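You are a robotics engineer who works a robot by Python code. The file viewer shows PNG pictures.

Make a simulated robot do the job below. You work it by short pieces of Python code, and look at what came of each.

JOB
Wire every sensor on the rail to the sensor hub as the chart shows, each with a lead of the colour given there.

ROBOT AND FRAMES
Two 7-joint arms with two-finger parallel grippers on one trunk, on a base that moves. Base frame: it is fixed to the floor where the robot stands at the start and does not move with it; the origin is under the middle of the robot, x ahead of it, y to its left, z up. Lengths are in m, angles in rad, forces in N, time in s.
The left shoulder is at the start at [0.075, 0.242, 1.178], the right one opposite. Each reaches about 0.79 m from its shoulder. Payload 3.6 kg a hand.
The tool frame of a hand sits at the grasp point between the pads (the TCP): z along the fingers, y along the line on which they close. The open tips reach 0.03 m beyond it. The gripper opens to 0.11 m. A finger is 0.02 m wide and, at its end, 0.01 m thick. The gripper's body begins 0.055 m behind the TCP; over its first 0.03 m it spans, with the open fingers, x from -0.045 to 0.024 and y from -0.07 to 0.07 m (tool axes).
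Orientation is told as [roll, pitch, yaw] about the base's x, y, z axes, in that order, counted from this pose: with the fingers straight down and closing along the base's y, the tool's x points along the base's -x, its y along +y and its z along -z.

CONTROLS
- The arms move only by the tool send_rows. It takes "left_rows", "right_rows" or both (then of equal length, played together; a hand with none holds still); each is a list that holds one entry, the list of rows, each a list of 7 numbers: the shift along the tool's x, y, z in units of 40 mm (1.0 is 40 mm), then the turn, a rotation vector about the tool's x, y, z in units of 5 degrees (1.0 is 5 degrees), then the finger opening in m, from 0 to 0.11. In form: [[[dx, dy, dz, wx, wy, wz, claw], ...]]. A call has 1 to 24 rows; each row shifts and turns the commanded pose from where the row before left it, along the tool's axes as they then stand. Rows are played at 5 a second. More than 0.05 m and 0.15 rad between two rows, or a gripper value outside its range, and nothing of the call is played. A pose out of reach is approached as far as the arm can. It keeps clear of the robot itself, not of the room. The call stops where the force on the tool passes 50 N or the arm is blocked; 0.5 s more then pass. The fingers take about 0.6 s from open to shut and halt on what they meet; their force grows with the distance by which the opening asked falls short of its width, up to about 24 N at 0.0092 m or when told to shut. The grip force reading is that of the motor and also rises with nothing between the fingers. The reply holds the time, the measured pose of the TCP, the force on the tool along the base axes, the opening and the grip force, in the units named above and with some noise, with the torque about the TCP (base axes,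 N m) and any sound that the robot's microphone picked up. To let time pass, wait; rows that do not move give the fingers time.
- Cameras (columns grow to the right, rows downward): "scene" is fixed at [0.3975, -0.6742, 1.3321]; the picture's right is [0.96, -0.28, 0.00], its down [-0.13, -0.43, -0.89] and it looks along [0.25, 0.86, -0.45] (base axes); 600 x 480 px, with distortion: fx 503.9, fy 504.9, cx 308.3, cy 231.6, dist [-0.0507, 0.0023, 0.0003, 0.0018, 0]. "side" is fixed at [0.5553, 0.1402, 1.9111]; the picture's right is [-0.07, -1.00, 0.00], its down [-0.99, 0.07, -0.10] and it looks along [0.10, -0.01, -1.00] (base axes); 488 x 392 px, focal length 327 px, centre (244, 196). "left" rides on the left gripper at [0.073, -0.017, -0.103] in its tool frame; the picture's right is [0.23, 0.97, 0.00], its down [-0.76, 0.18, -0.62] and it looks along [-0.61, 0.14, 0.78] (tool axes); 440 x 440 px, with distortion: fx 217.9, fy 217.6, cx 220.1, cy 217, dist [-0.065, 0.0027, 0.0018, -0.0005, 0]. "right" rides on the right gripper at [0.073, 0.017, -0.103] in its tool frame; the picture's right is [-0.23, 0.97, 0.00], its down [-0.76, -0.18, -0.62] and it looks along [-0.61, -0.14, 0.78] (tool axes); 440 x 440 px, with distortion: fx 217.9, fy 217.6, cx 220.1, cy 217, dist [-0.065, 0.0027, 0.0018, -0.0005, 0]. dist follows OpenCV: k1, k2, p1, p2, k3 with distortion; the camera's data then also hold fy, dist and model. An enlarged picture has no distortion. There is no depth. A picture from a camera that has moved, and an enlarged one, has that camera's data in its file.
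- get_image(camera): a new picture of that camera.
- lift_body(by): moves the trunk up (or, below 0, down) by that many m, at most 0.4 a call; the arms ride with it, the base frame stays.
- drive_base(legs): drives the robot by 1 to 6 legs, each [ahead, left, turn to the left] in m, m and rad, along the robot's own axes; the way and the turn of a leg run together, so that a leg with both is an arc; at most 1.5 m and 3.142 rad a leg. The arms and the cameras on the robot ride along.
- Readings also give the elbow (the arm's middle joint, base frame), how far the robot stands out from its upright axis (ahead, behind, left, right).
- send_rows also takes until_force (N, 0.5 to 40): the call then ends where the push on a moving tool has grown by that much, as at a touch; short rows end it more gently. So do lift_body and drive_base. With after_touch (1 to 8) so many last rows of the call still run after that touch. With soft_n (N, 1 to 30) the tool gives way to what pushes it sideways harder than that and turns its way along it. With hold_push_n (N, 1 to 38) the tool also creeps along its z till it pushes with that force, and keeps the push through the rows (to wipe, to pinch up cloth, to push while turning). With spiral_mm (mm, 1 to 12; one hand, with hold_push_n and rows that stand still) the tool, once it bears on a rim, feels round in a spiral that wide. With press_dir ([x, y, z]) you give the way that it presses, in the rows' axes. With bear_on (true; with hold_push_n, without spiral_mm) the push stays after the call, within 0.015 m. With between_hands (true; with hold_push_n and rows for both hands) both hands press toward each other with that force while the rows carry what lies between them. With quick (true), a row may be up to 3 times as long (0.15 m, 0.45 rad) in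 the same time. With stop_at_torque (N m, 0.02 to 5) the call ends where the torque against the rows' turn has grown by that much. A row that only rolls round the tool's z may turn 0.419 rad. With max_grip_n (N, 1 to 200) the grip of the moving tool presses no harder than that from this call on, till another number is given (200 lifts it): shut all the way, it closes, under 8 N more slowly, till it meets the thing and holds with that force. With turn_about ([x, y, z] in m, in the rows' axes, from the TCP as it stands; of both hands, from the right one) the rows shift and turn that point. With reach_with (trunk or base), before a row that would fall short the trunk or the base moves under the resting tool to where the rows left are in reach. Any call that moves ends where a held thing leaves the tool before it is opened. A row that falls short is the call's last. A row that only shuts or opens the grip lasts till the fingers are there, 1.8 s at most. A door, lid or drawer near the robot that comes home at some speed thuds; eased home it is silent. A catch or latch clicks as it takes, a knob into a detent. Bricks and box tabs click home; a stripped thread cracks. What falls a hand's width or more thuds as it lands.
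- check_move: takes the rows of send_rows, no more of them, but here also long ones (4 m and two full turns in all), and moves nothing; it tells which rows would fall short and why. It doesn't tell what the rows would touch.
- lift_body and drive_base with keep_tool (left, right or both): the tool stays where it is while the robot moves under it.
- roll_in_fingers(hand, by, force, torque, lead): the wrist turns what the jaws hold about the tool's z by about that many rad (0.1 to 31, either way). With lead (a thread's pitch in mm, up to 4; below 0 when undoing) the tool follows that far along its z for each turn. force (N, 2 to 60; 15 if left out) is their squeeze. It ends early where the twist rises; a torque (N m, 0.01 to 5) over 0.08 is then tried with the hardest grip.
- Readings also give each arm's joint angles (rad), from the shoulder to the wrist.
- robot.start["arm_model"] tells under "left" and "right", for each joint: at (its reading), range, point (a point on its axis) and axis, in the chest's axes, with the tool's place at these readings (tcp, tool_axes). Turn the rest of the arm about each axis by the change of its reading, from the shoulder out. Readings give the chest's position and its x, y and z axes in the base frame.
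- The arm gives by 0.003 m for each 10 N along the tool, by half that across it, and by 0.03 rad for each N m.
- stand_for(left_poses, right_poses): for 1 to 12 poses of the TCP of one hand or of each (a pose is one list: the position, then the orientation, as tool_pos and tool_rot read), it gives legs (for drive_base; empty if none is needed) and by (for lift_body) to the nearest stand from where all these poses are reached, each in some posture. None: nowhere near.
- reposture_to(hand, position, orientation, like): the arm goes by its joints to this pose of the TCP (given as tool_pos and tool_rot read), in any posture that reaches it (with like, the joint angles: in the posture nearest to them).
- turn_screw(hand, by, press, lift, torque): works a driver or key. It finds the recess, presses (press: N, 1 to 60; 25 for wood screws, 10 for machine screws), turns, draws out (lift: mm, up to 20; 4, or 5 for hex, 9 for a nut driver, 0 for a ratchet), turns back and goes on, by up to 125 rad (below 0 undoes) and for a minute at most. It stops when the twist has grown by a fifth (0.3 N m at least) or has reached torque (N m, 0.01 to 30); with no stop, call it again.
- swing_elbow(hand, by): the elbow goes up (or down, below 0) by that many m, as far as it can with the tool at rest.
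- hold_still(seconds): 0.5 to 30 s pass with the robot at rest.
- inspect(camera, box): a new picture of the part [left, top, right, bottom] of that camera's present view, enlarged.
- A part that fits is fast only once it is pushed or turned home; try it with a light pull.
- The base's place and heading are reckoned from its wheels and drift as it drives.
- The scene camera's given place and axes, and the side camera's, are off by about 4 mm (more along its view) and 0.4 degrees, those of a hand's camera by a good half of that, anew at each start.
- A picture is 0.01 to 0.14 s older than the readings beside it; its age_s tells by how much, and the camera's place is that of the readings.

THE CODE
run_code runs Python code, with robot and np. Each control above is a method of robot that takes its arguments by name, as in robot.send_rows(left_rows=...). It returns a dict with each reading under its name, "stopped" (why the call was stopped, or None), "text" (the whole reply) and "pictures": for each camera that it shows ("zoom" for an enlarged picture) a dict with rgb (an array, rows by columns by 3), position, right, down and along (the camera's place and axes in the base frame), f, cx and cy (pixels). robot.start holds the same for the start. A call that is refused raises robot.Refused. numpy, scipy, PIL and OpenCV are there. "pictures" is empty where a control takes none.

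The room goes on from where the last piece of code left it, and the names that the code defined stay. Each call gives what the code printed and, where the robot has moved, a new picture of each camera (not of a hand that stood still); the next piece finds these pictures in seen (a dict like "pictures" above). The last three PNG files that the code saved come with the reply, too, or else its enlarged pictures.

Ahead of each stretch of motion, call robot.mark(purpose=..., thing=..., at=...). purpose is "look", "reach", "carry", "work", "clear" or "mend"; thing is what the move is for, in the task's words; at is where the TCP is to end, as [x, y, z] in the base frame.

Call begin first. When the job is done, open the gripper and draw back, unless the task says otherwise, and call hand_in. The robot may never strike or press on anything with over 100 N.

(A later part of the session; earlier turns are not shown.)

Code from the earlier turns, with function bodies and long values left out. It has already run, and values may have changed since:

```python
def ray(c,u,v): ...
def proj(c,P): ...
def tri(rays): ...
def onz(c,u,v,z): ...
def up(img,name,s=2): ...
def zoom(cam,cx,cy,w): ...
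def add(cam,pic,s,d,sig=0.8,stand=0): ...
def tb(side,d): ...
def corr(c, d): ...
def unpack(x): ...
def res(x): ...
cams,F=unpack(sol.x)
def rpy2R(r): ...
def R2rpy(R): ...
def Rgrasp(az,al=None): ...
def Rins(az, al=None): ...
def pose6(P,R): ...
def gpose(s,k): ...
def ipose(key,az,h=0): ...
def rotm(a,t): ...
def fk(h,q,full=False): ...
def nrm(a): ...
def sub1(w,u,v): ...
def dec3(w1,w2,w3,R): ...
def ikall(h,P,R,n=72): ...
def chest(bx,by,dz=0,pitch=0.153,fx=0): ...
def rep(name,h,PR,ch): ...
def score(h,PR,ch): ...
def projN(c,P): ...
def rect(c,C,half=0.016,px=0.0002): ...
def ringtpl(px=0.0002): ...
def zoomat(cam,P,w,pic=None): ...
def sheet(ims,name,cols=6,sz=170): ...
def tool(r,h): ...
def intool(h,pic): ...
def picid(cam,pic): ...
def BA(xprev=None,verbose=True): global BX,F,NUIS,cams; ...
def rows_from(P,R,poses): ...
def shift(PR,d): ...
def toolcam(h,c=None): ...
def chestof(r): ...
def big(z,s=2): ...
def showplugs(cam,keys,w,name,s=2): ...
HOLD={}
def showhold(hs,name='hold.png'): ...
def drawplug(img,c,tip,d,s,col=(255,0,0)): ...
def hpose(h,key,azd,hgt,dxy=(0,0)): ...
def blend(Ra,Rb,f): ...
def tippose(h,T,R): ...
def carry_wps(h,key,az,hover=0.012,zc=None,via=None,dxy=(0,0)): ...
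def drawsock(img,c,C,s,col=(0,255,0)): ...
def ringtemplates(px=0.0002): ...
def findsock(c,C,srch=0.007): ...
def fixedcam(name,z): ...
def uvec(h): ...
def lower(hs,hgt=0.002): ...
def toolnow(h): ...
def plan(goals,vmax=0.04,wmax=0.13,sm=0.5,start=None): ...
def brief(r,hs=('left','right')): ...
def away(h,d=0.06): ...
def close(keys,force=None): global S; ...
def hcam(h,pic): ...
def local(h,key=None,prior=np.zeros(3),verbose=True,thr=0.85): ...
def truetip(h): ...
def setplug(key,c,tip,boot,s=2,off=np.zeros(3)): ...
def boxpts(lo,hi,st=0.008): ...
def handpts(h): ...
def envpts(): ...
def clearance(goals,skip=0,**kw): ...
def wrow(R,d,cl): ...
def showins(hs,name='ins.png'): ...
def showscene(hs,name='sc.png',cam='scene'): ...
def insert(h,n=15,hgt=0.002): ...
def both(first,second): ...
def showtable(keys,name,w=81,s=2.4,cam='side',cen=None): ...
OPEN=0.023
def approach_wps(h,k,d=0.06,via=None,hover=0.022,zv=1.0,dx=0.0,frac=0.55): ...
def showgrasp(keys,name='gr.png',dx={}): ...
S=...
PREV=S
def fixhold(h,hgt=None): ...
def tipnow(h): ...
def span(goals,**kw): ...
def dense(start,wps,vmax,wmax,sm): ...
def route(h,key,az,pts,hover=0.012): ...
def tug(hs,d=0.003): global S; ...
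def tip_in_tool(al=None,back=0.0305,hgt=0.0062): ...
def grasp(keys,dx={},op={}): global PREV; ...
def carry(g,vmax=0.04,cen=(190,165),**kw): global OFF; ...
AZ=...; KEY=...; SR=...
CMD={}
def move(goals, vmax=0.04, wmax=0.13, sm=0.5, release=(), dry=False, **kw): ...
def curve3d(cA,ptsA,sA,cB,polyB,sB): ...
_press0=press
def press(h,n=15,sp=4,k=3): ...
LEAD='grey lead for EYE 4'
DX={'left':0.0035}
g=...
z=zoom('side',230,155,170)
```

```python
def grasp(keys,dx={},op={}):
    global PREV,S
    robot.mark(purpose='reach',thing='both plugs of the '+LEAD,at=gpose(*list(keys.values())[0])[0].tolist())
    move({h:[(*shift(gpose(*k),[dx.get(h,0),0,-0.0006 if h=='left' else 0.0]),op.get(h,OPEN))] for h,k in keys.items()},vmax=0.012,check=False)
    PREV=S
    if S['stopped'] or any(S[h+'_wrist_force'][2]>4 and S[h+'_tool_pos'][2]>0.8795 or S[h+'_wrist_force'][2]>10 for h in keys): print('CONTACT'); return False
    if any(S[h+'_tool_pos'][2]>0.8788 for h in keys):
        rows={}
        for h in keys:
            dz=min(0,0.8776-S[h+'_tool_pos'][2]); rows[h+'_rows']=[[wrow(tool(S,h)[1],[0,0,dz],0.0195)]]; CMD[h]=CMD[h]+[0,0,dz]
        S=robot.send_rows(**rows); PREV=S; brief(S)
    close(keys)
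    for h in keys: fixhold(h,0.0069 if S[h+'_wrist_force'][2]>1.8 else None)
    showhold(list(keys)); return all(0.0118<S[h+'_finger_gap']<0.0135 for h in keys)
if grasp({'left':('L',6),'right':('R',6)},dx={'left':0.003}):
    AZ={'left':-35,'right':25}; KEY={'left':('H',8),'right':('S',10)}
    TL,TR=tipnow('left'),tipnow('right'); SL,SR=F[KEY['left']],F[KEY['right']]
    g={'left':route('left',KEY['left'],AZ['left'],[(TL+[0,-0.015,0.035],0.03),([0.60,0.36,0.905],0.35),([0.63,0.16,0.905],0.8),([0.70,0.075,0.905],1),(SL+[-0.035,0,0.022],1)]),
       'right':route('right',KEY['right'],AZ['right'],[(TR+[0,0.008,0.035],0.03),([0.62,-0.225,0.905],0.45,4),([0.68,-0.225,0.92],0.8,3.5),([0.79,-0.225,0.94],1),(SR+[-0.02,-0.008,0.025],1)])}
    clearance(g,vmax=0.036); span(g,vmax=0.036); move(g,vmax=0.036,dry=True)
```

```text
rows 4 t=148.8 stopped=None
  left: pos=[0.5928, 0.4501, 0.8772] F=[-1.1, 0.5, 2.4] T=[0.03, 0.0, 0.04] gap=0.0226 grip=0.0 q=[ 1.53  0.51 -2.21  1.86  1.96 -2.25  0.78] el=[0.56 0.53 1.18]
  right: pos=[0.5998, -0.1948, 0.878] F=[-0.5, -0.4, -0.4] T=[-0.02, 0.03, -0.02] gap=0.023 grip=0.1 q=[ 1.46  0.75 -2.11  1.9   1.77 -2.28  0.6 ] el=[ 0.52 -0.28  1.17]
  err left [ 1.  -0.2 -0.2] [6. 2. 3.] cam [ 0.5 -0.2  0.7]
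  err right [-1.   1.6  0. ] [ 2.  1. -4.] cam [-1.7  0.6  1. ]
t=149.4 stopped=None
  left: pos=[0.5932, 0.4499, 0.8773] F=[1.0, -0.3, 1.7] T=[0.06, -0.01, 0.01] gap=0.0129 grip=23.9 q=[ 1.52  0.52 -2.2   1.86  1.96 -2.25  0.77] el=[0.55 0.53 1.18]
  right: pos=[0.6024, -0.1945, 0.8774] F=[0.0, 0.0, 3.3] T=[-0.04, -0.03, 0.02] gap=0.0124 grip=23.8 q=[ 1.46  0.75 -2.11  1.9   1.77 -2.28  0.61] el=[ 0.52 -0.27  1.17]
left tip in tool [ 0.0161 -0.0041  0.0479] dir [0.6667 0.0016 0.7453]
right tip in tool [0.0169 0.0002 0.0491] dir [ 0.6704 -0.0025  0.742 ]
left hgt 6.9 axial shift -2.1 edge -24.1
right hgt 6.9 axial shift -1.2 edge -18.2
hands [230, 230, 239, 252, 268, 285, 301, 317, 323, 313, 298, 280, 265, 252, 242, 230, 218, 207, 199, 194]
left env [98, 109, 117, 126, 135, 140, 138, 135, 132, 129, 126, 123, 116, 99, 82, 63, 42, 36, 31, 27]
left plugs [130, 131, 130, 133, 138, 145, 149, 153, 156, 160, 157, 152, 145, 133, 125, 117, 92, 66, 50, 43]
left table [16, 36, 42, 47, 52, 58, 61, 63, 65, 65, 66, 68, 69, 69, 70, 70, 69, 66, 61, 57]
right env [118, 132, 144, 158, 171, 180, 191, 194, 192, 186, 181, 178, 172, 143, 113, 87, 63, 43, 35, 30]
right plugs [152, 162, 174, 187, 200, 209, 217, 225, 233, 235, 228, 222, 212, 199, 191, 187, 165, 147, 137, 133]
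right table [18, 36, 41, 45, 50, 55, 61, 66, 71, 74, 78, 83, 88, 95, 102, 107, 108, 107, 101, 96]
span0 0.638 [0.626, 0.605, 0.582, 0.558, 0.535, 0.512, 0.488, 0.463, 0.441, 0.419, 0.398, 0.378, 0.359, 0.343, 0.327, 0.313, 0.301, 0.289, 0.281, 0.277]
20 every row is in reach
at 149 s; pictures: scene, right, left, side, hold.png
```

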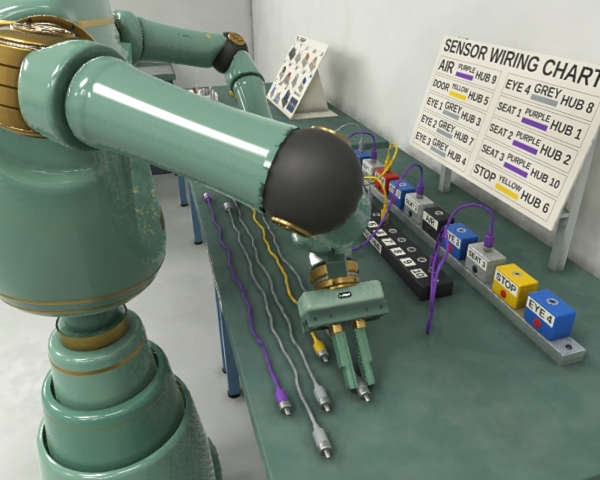

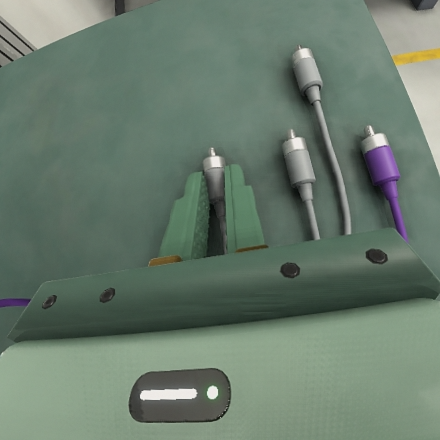

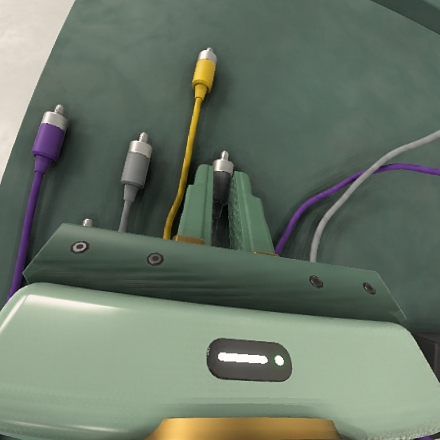

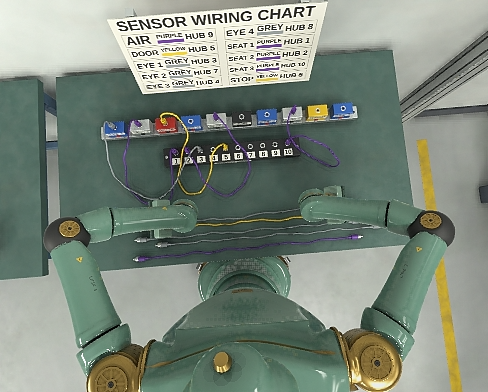

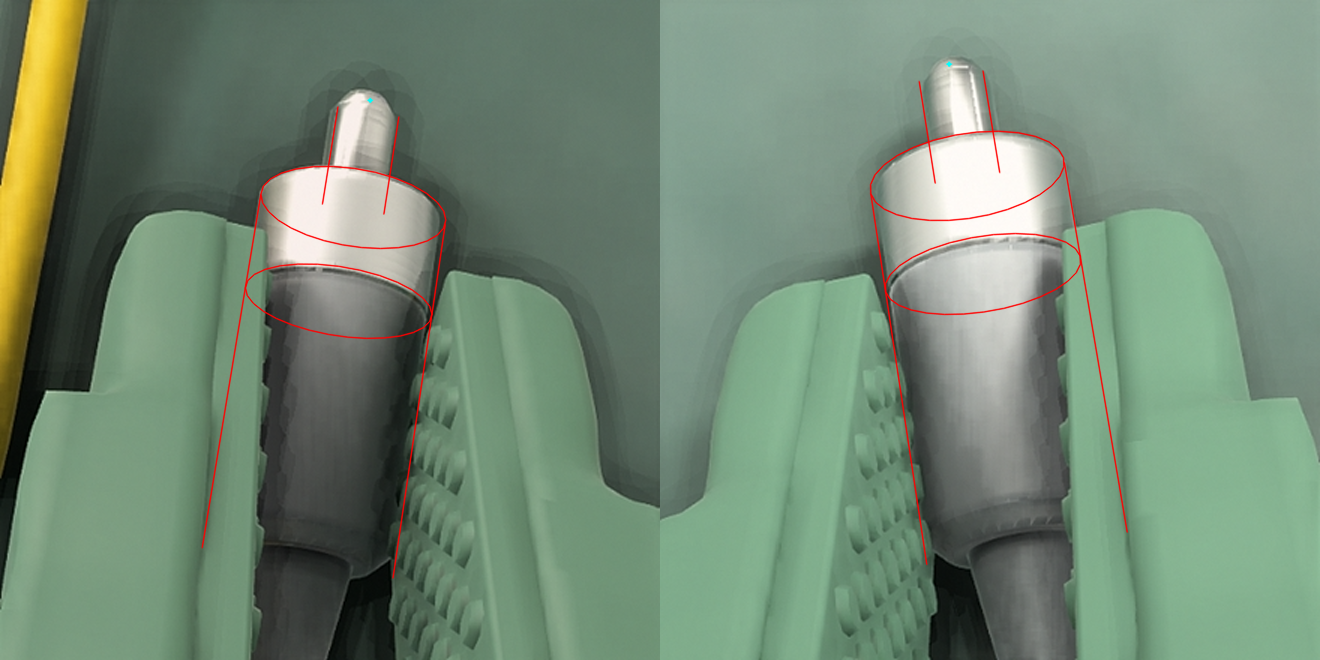

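```python
HOLD['left'][0][1]=-0.0004; HOLD['right'][0][1]=0.0003
carry(g,0.036,(280,165))
```

```text
rows 20 t=154.0 stopped=None
  left: pos=[0.7941, 0.0768, 0.938] F=[-0.9, 0.4, -0.3] T=[-0.04, -0.01, 0.02] gap=0.0128 grip=23.9 q=[ 1.29  0.12 -1.56  1.33  0.97 -1.04  1.11] el=[0.57 0.41 1.13]
  right: pos=[0.8835, -0.2011, 0.973] F=[0.0, 0.5, 0.3] T=[0.0, 0.01, 0.02] gap=0.0124 grip=24.1 q=[ 1.38  0.89 -1.49  1.17  1.82 -0.74 -0.06] el=[ 0.49 -0.3   1.18]
  err left [ 0.5 -0.4  1.8] [-3.  3. -0.] cam [0.8 0.6 1.8]
  err right [-1.2 -0.1 -1.4] [-2. -4.  3.] cam [-0.1  1.1  0.5]
left [(('H', 6), 0.98), (('H', 8), 0.97), (('H', 9), 0.95)] 
   off [-0.3  0.6 -0.  -1.3  0.   1.2] +- [0.2 0.1 0.1] res 0.2 true tip-socket [-0.1 -0.  13.7]
right [(('S', 9), 0.96), (('S', 10), 0.97)] 
   off [ 0.7  0.7  0.6  0.1 -0.1 -0.6] +- [0.4 0.1 0.3] res 0.1 true tip-socket [-0.3  1.1 11.6]
at 154 s; pictures: scene, right, left, side, ins.png, sc.png, sd.png
```

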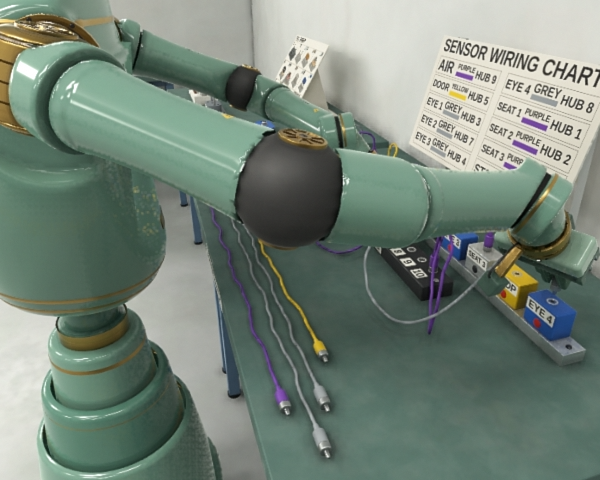

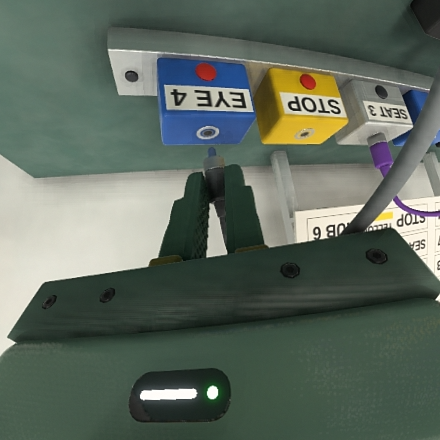

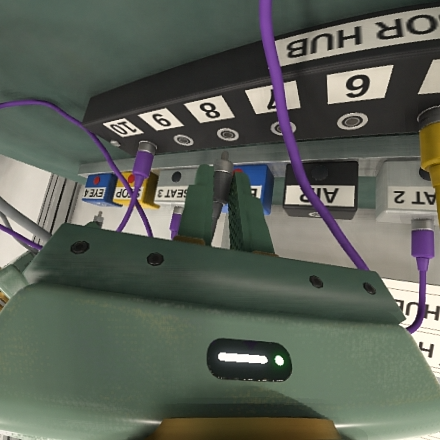

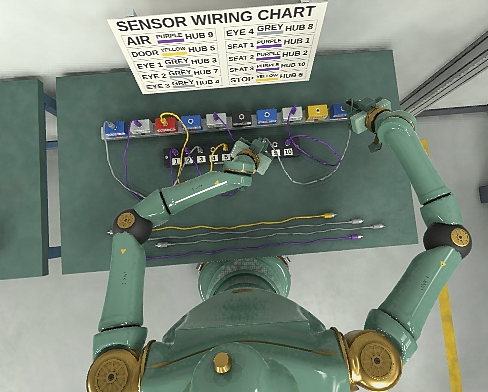

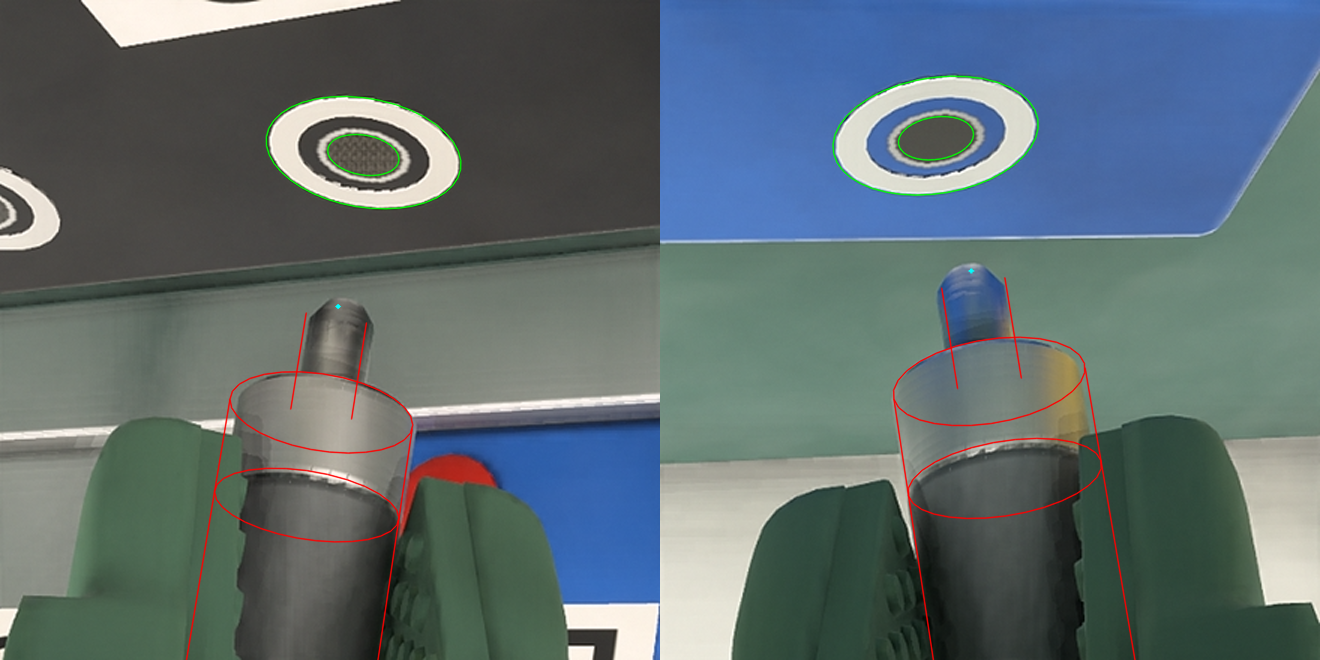

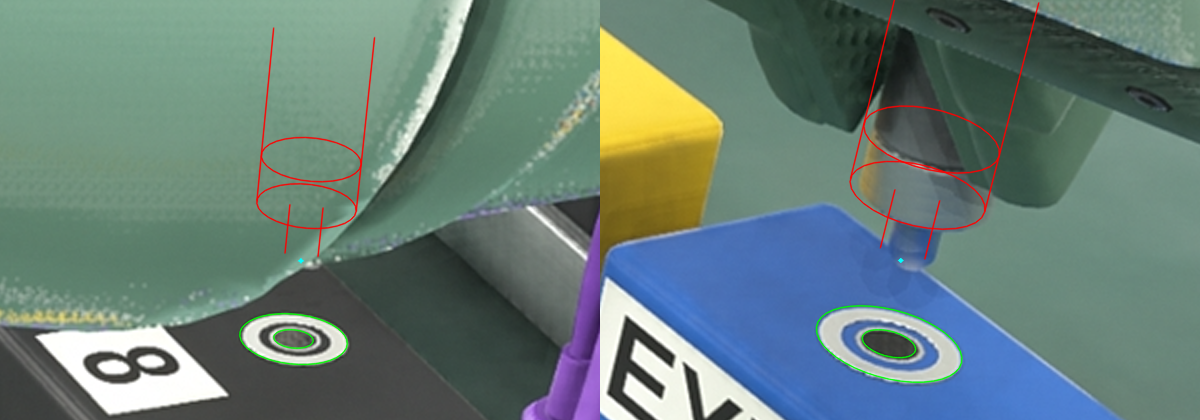

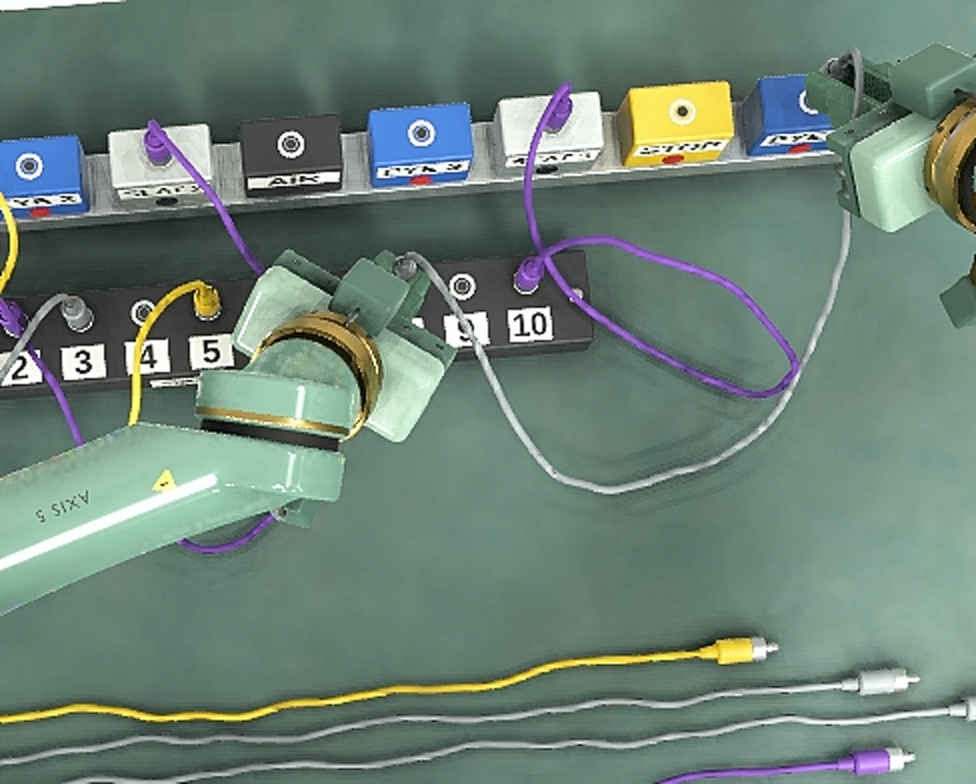

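```python
HOLD['left'][0][1]=0; HOLD['right'][0][1]=0.0
HOLD['left'][0]=HOLD['left'][0]-0.0006*uvec('left'); HOLD['right'][0]=HOLD['right'][0]-0.001*uvec('right')
print(both('left','right'))
showins(['left','right'])
cR=showtable([('R',k) for k in range(7,11)],'R.png')
cL=showtable([('L',k) for k in range(7,11)],'L.png')
```

```text
rows 2 t=155.1 stopped=None
  left: pos=[0.7952, 0.076, 0.9277] F=[-0.5, -0.9, 0.5] T=[-0.02, 0.0, 0.05] gap=0.0128 grip=24.4 q=[ 1.27  0.11 -1.56  1.31  0.94 -1.02  1.11] el=[0.57 0.41 1.12]
  err left [ 1.8 -0.9  1.5] [ 4. -5. -1.] cam [2.7 0.6 2.2]
  before press [ 2.2 -0.5  3.7]
t=158.6 stopped=stopped in row 3 (left hand): it sank and bears again, or is held from two sides; the commanded pose is now the measured one
  left: pos=[0.7924, 0.0769, 0.9155] F=[-1.3, -0.3, 0.1] T=[0.0, 0.01, -0.01] gap=0.0128 grip=24.1 q=[ 1.23  0.12 -1.56  1.31  0.85 -0.97  1.12] el=[0.56 0.41 1.11]
  the left tool went since the first touch: [-0.0012, 0.0008, -0.0074]
  heard: snap
   left tip-socket [ 0.5 -0.9 -7.9]
right [(('S', 7), 0.9), (('S', 9), 0.95), (('S', 10), 0.95)] 
   off [ 0.1 -0.3 -1.6  0.7  0.1 -0.1] +- [0.4 0.1 0.3] res 0.2 true tip-socket [ 0.3  1.3 12. ]
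rows 2 t=159.2 stopped=None
  right: pos=[0.8848, -0.2027, 0.9662] F=[0.5, -0.4, -0.3] T=[-0.02, -0.01, 0.01] gap=0.0124 grip=24.1 q=[ 1.36  0.88 -1.48  1.14  1.82 -0.72 -0.09] el=[ 0.49 -0.3   1.17]
  err right [ 1.1 -1.6  0.2] [-2. -4.  3.] cam [ 0.4 -0.1  0.9]
  before press [ 1.1 -1.3  2.4]
t=162.9 stopped=stopped in row 3 (right hand): it sank and bears again, or is held from two sides; the commanded pose is now the measured one
  right: pos=[0.8827, -0.2023, 0.954] F=[-2.2, 0.4, 1.3] T=[-0.02, 0.12, 0.08] gap=0.0124 grip=24.1 q=[ 1.3   0.88 -1.45  1.14  1.82 -0.64 -0.15] el=[ 0.49 -0.31  1.16]
  the right tool went since the first touch: [-0.0012, -0.0009, -0.0067]
  heard: snap
   right tip-socket [ 0.9 -0.1 -9.2]
t=163.6 stopped=None
  left: pos=[0.7927, 0.0767, 0.9157] F=[-1.8, 0.2, -7.0] T=[0.08, 0.21, 0.02] gap=0.0128 grip=24.0 q=[ 1.24  0.12 -1.56  1.31  0.86 -0.98  1.12] el=[0.56 0.41 1.11]
  right: pos=[0.8828, -0.2023, 0.954] F=[-1.4, 1.2, -2.7] T=[-0.03, 0.16, 0.04] gap=0.0124 grip=23.7 q=[ 1.3   0.89 -1.45  1.15  1.82 -0.65 -0.14] el=[ 0.48 -0.3   1.16]
  rose left [ 0.4 -0.1  0.2]
  rose right [0.1 0.  0. ]
True
at 164 s; pictures: scene, right, left, side, ins.png, R.png, L.png
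```

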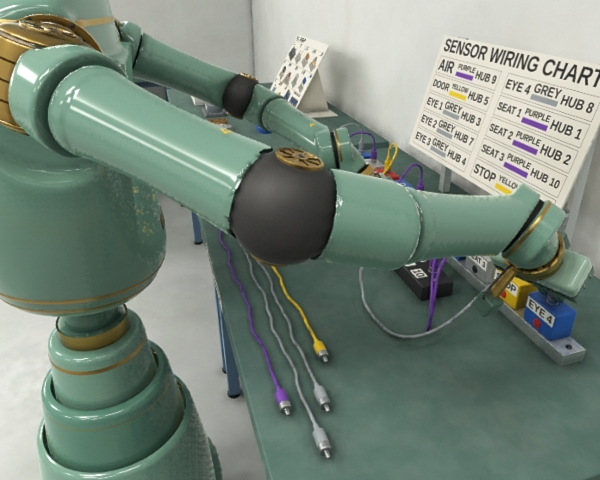

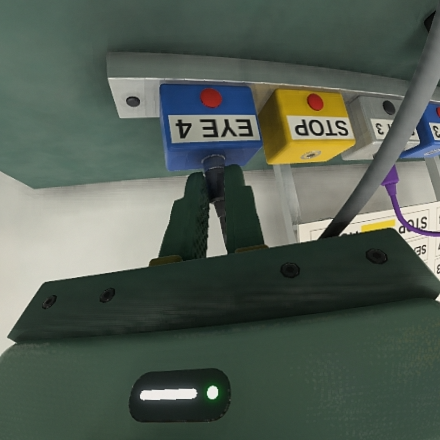

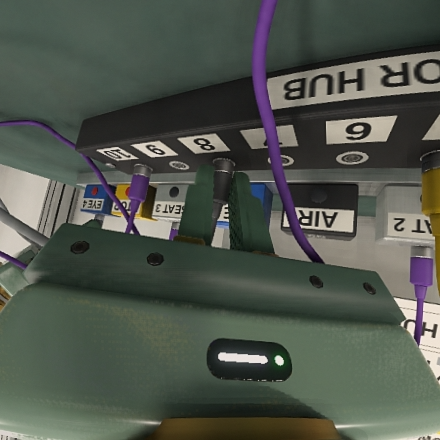

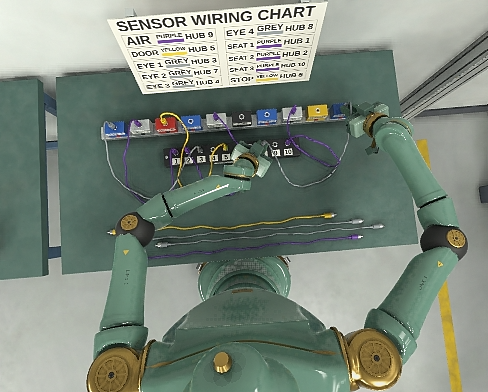

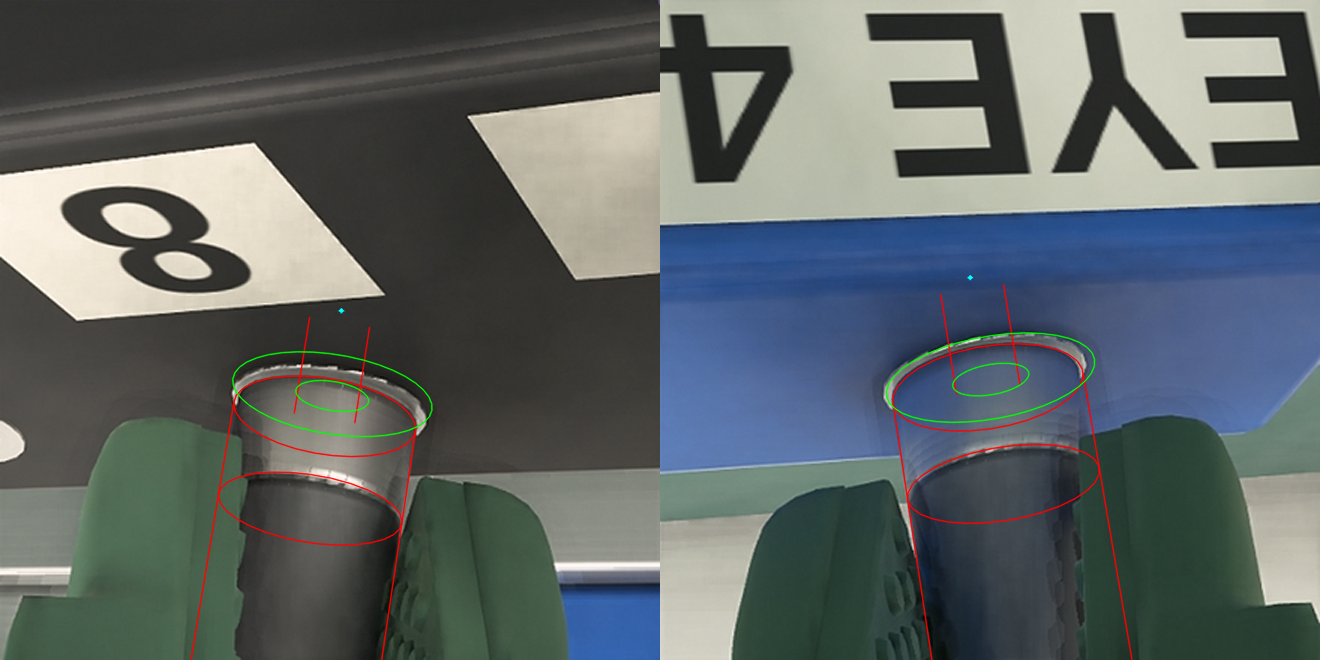

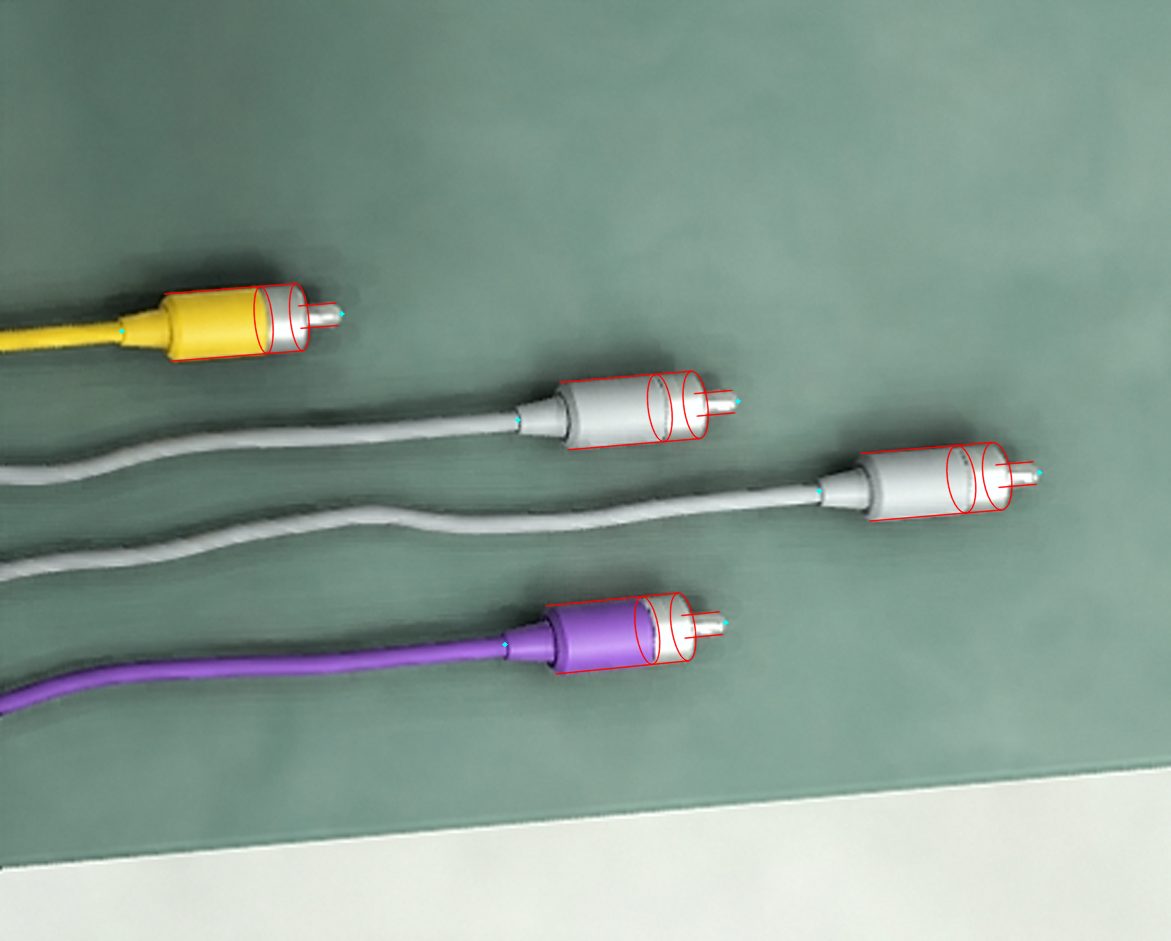

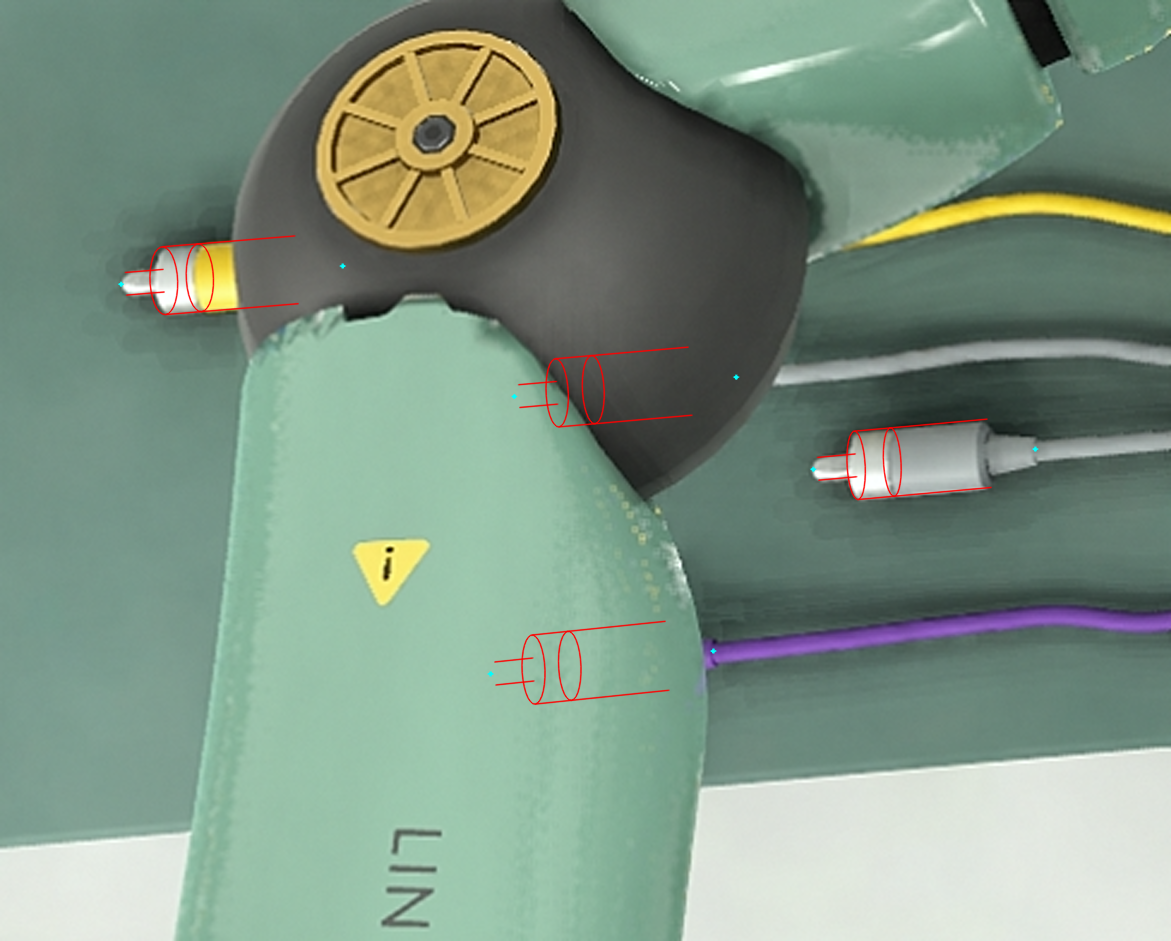

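```python
LEAD='yellow lead for STOP'
DX={'right':0.0015}
g={'left':approach_wps('left',('L',7),0.075,via=(0.62,0.32),zv=1.0,frac=0.55),'right':approach_wps('right',('R',7),0.075,via=(0.69,-0.19),zv=1.02,frac=0.5,dx=DX['right'])}
clearance(g)
robot.mark(purpose='clear',thing='grey lead in EYE 4 and hub 8; on to the '+LEAD,at=g['left'][-1][0].tolist())
move(g,release=('left','right'))
cs=showgrasp({'left':('L',7),'right':('R',7)},dx=DX)
zs=zoom('side',265,150,170); up(zs['rgb'],'sd.png',2.2); zs=fixedcam('side',zs)
zc=zoom('scene',410,220,130); up(zc['rgb'],'sc.png',1.6); zc=fixedcam('scene',zc)
```

```text
hands [209, 231, 248, 262, 277, 292, 308, 325, 337, 345, 327, 305, 284, 265, 248, 233, 221, 219, 227, 233]
left env [22, 47, 62, 68, 77, 88, 99, 110, 122, 135, 147, 151, 154, 161, 162, 158, 160, 161, 154, 150]
left plugs [4, 31, 61, 65, 71, 85, 105, 116, 131, 147, 160, 168, 169, 166, 168, 174, 184, 186, 182, 180]
left table [52, 77, 91, 94, 96, 99, 102, 105, 109, 113, 113, 107, 99, 91, 84, 77, 71, 56, 35, 23]
right env [25, 53, 74, 87, 100, 114, 129, 145, 162, 175, 175, 172, 166, 164, 158, 146, 140, 134, 124, 120]
right plugs [1, 36, 60, 74, 89, 105, 123, 142, 161, 179, 195, 198, 193, 178, 166, 159, 158, 160, 159, 158]
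right table [91, 116, 128, 129, 129, 129, 130, 132, 134, 135, 127, 117, 107, 98, 89, 81, 72, 58, 35, 23]
rows 21 t=169.3 stopped=None
  left: pos=[0.5675, 0.5333, 0.8961] F=[-0.3, -0.4, -0.8] T=[0.0, 0.02, 0.0] gap=0.0227 grip=0.1 q=[ 1.57  0.82 -2.25  2.05  1.78 -2.25  0.69] el=[0.51 0.62 1.2 ]
  right: pos=[0.5745, -0.1087, 0.9001] F=[-0.8, -0.2, -0.1] T=[0.01, -0.04, 0.01] gap=0.0225 grip=0.0 q=[ 1.58  0.47 -2.22  1.97  2.06 -2.29  0.91] el=[ 0.56 -0.2   1.2 ]
  err left [ 2.   0.  -3.9] [ -1. -10.   1.] cam [ 0.7  0.5 -4.9]
  err right [0.8 0.8 0.1] [-0. -9. -3.] cam [0.2 0.7 0.2]
at 169 s; pictures: scene, right, left, side, gr.png, sd.png, sc.png
```

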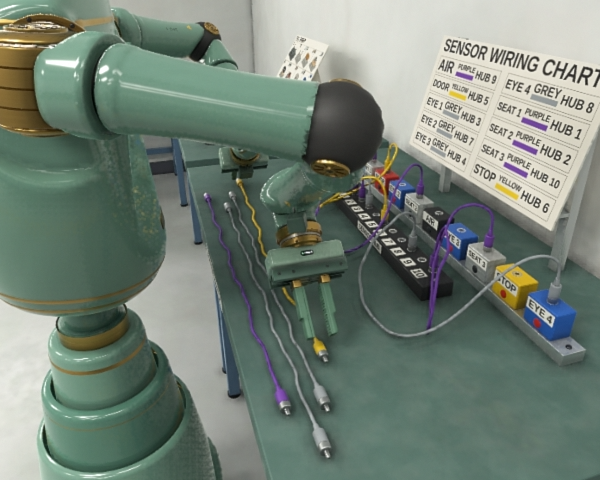

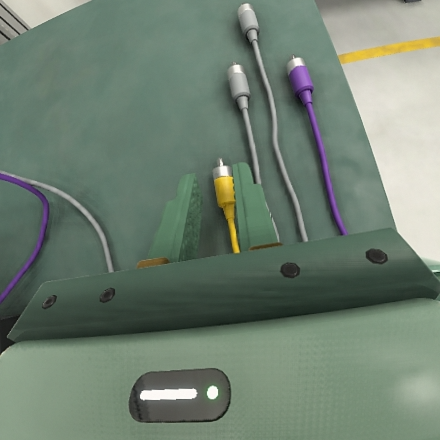

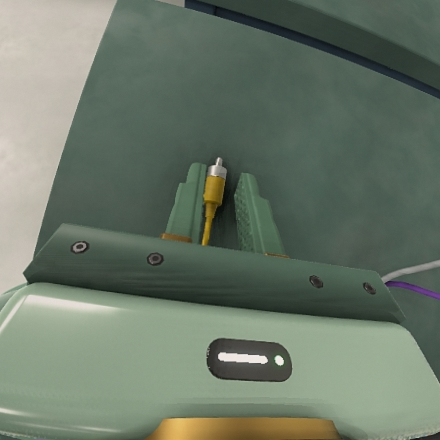

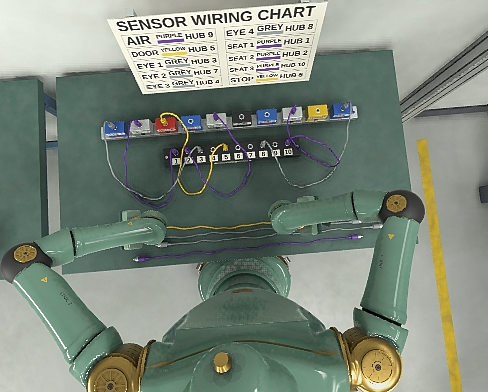

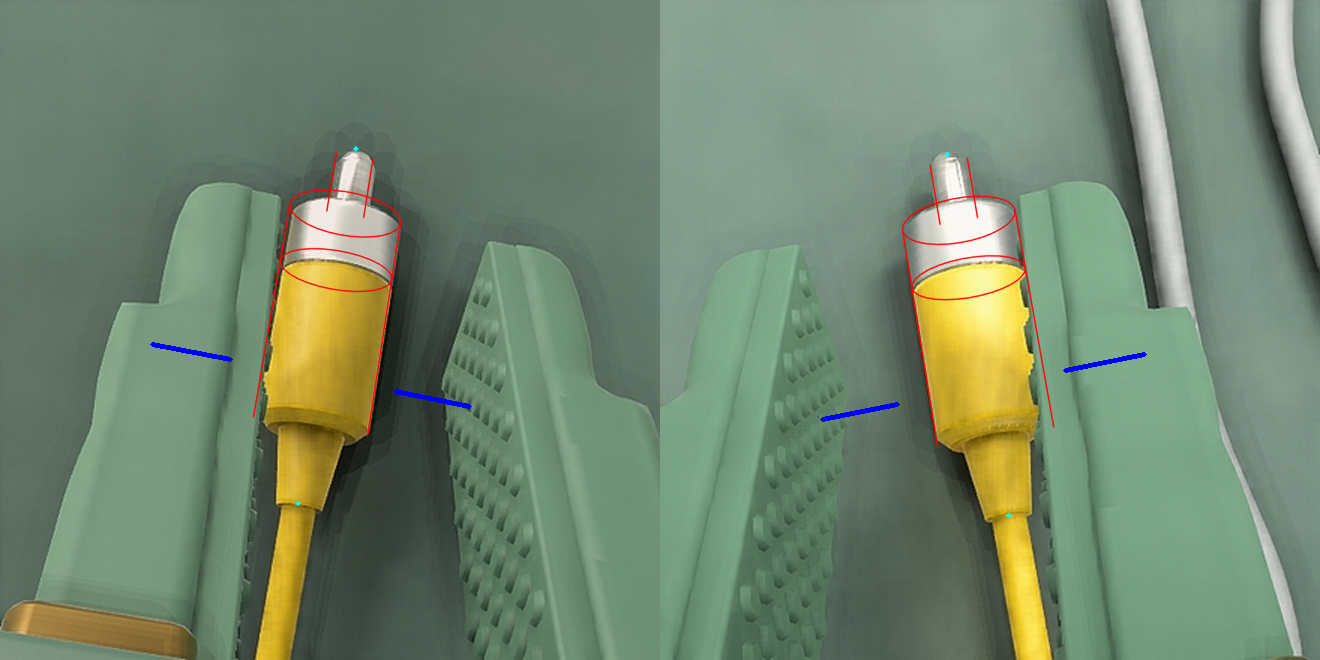

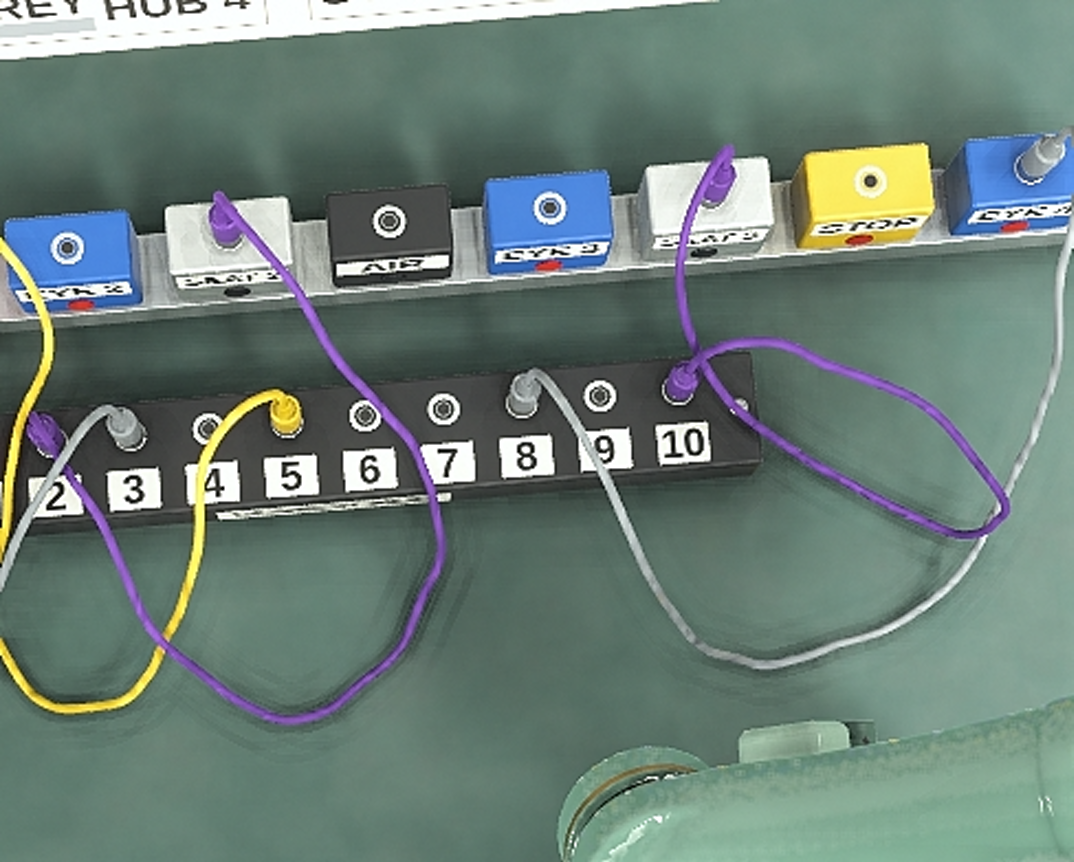

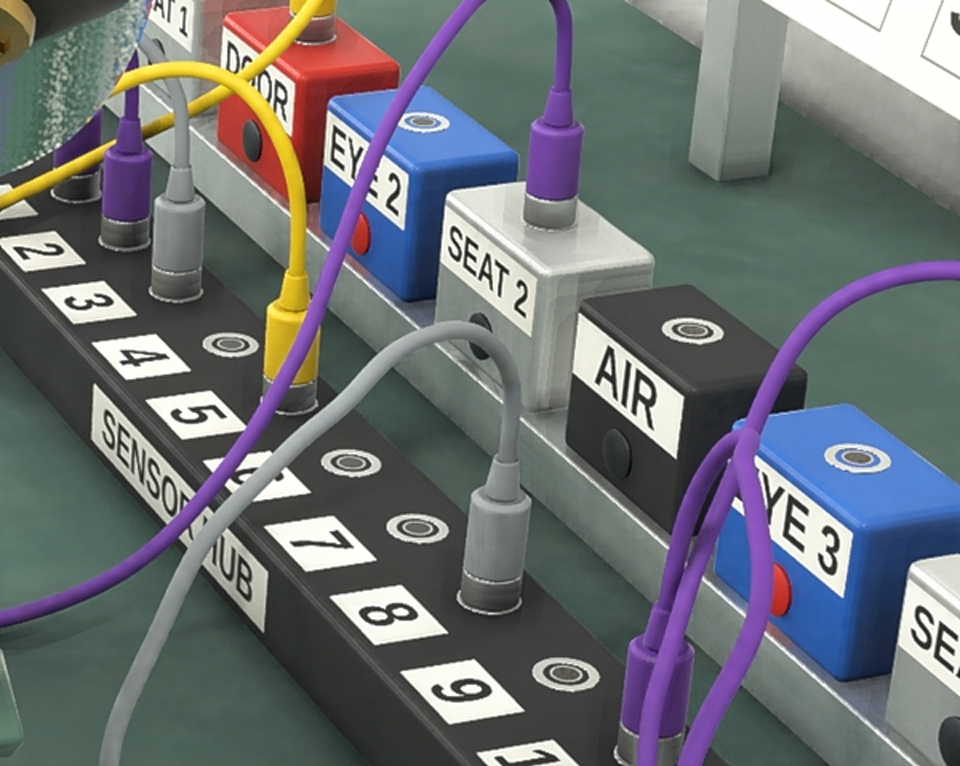

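```python
curve3d(zs,[(300,290),(340,360),(375,400),(412,440),(435,495),(441,560),(410,635)],2.2,zc,[(480,0),(420,70),(370,160),(330,270),(300,350),(250,440),(190,520),(110,580),(0,615)],1.6)
print('grey'); curve3d(zs,[(560,395),(585,440),(610,495),(640,560)],2.2,zc,[(510,400),(500,345),(460,328),(400,350),(330,415),(250,490),(190,570),(140,670),(110,760)],1.6)
print(F[('H',6)],F[('H',7)],F[('H',9)])
ok=grasp({'left':('L',7),'right':('R',7)},dx={'right':0.0015})
```

```text
[0.841 0.171 0.991] 0.3
[0.814 0.155 0.967] 0.3
[0.798 0.14  0.95 ] 0.0
[0.782 0.124 0.931] 0.1
[0.76  0.114 0.903] 0.2
[0.732 0.112 0.877] 0.5
[0.697 0.13  0.857] 12.6
grey
[0.792 0.053 0.961] 0.4
[0.769 0.044 0.964] 0.3
[0.744 0.033 0.953] 0.4
[0.715 0.019 0.938] 0.3
[0.8085 0.1458 0.8799] [0.8092 0.1058 0.8799] [0.8107 0.0258 0.8799]
rows 3 t=170.4 stopped=None
  left: pos=[0.5654, 0.5356, 0.8763] F=[-2.2, 0.3, 7.0] T=[0.12, 0.05, 0.01] gap=0.0229 grip=0.4 q=[ 1.5   0.81 -2.22  2.    1.74 -2.23  0.66] el=[0.5  0.61 1.18]
  right: pos=[0.5742, -0.1095, 0.8766] F=[0.9, -0.8, -0.2] T=[0.01, 0.0, 0.0] gap=0.0225 grip=0.0 q=[ 1.51  0.47 -2.21  1.92  2.   -2.27  0.87] el=[ 0.56 -0.2   1.18]
  err left [-0.1  0.3 -1.1] [ 3. -1. -2.] cam [-0.3  0.8  0.5]
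  err right [ 0.5  2.  -1.4] [ 4.  0. -5.] cam [ 0.6  1.9 -0.6]
t=170.9 stopped=None
  left: pos=[0.566, 0.5341, 0.8774] F=[1.7, 1.4, 4.9] T=[0.09, -0.07, 0.0] gap=0.0128 grip=23.6 q=[ 1.5   0.81 -2.21  2.    1.73 -2.23  0.66] el=[0.5  0.61 1.18]
  right: pos=[0.5744, -0.1097, 0.8762] F=[0.7, -0.1, 0.7] T=[-0.03, 0.02, 0.0] gap=0.0126 grip=24.1 q=[ 1.51  0.47 -2.21  1.92  2.   -2.27  0.87] el=[ 0.56 -0.2   1.18]
left tip in tool [ 0.0167 -0.0003  0.0475] dir [ 0.6712 -0.0016  0.7413]
right tip in tool [0.018  0.0019 0.0483] dir [ 0.6719 -0.0045  0.7406]
left hgt 6.9 axial shift -0.9 edge -23.6
right hgt 6.9 axial shift -1.4 edge -23.7
at 171 s; pictures: scene, right, left, side, hold.png
```

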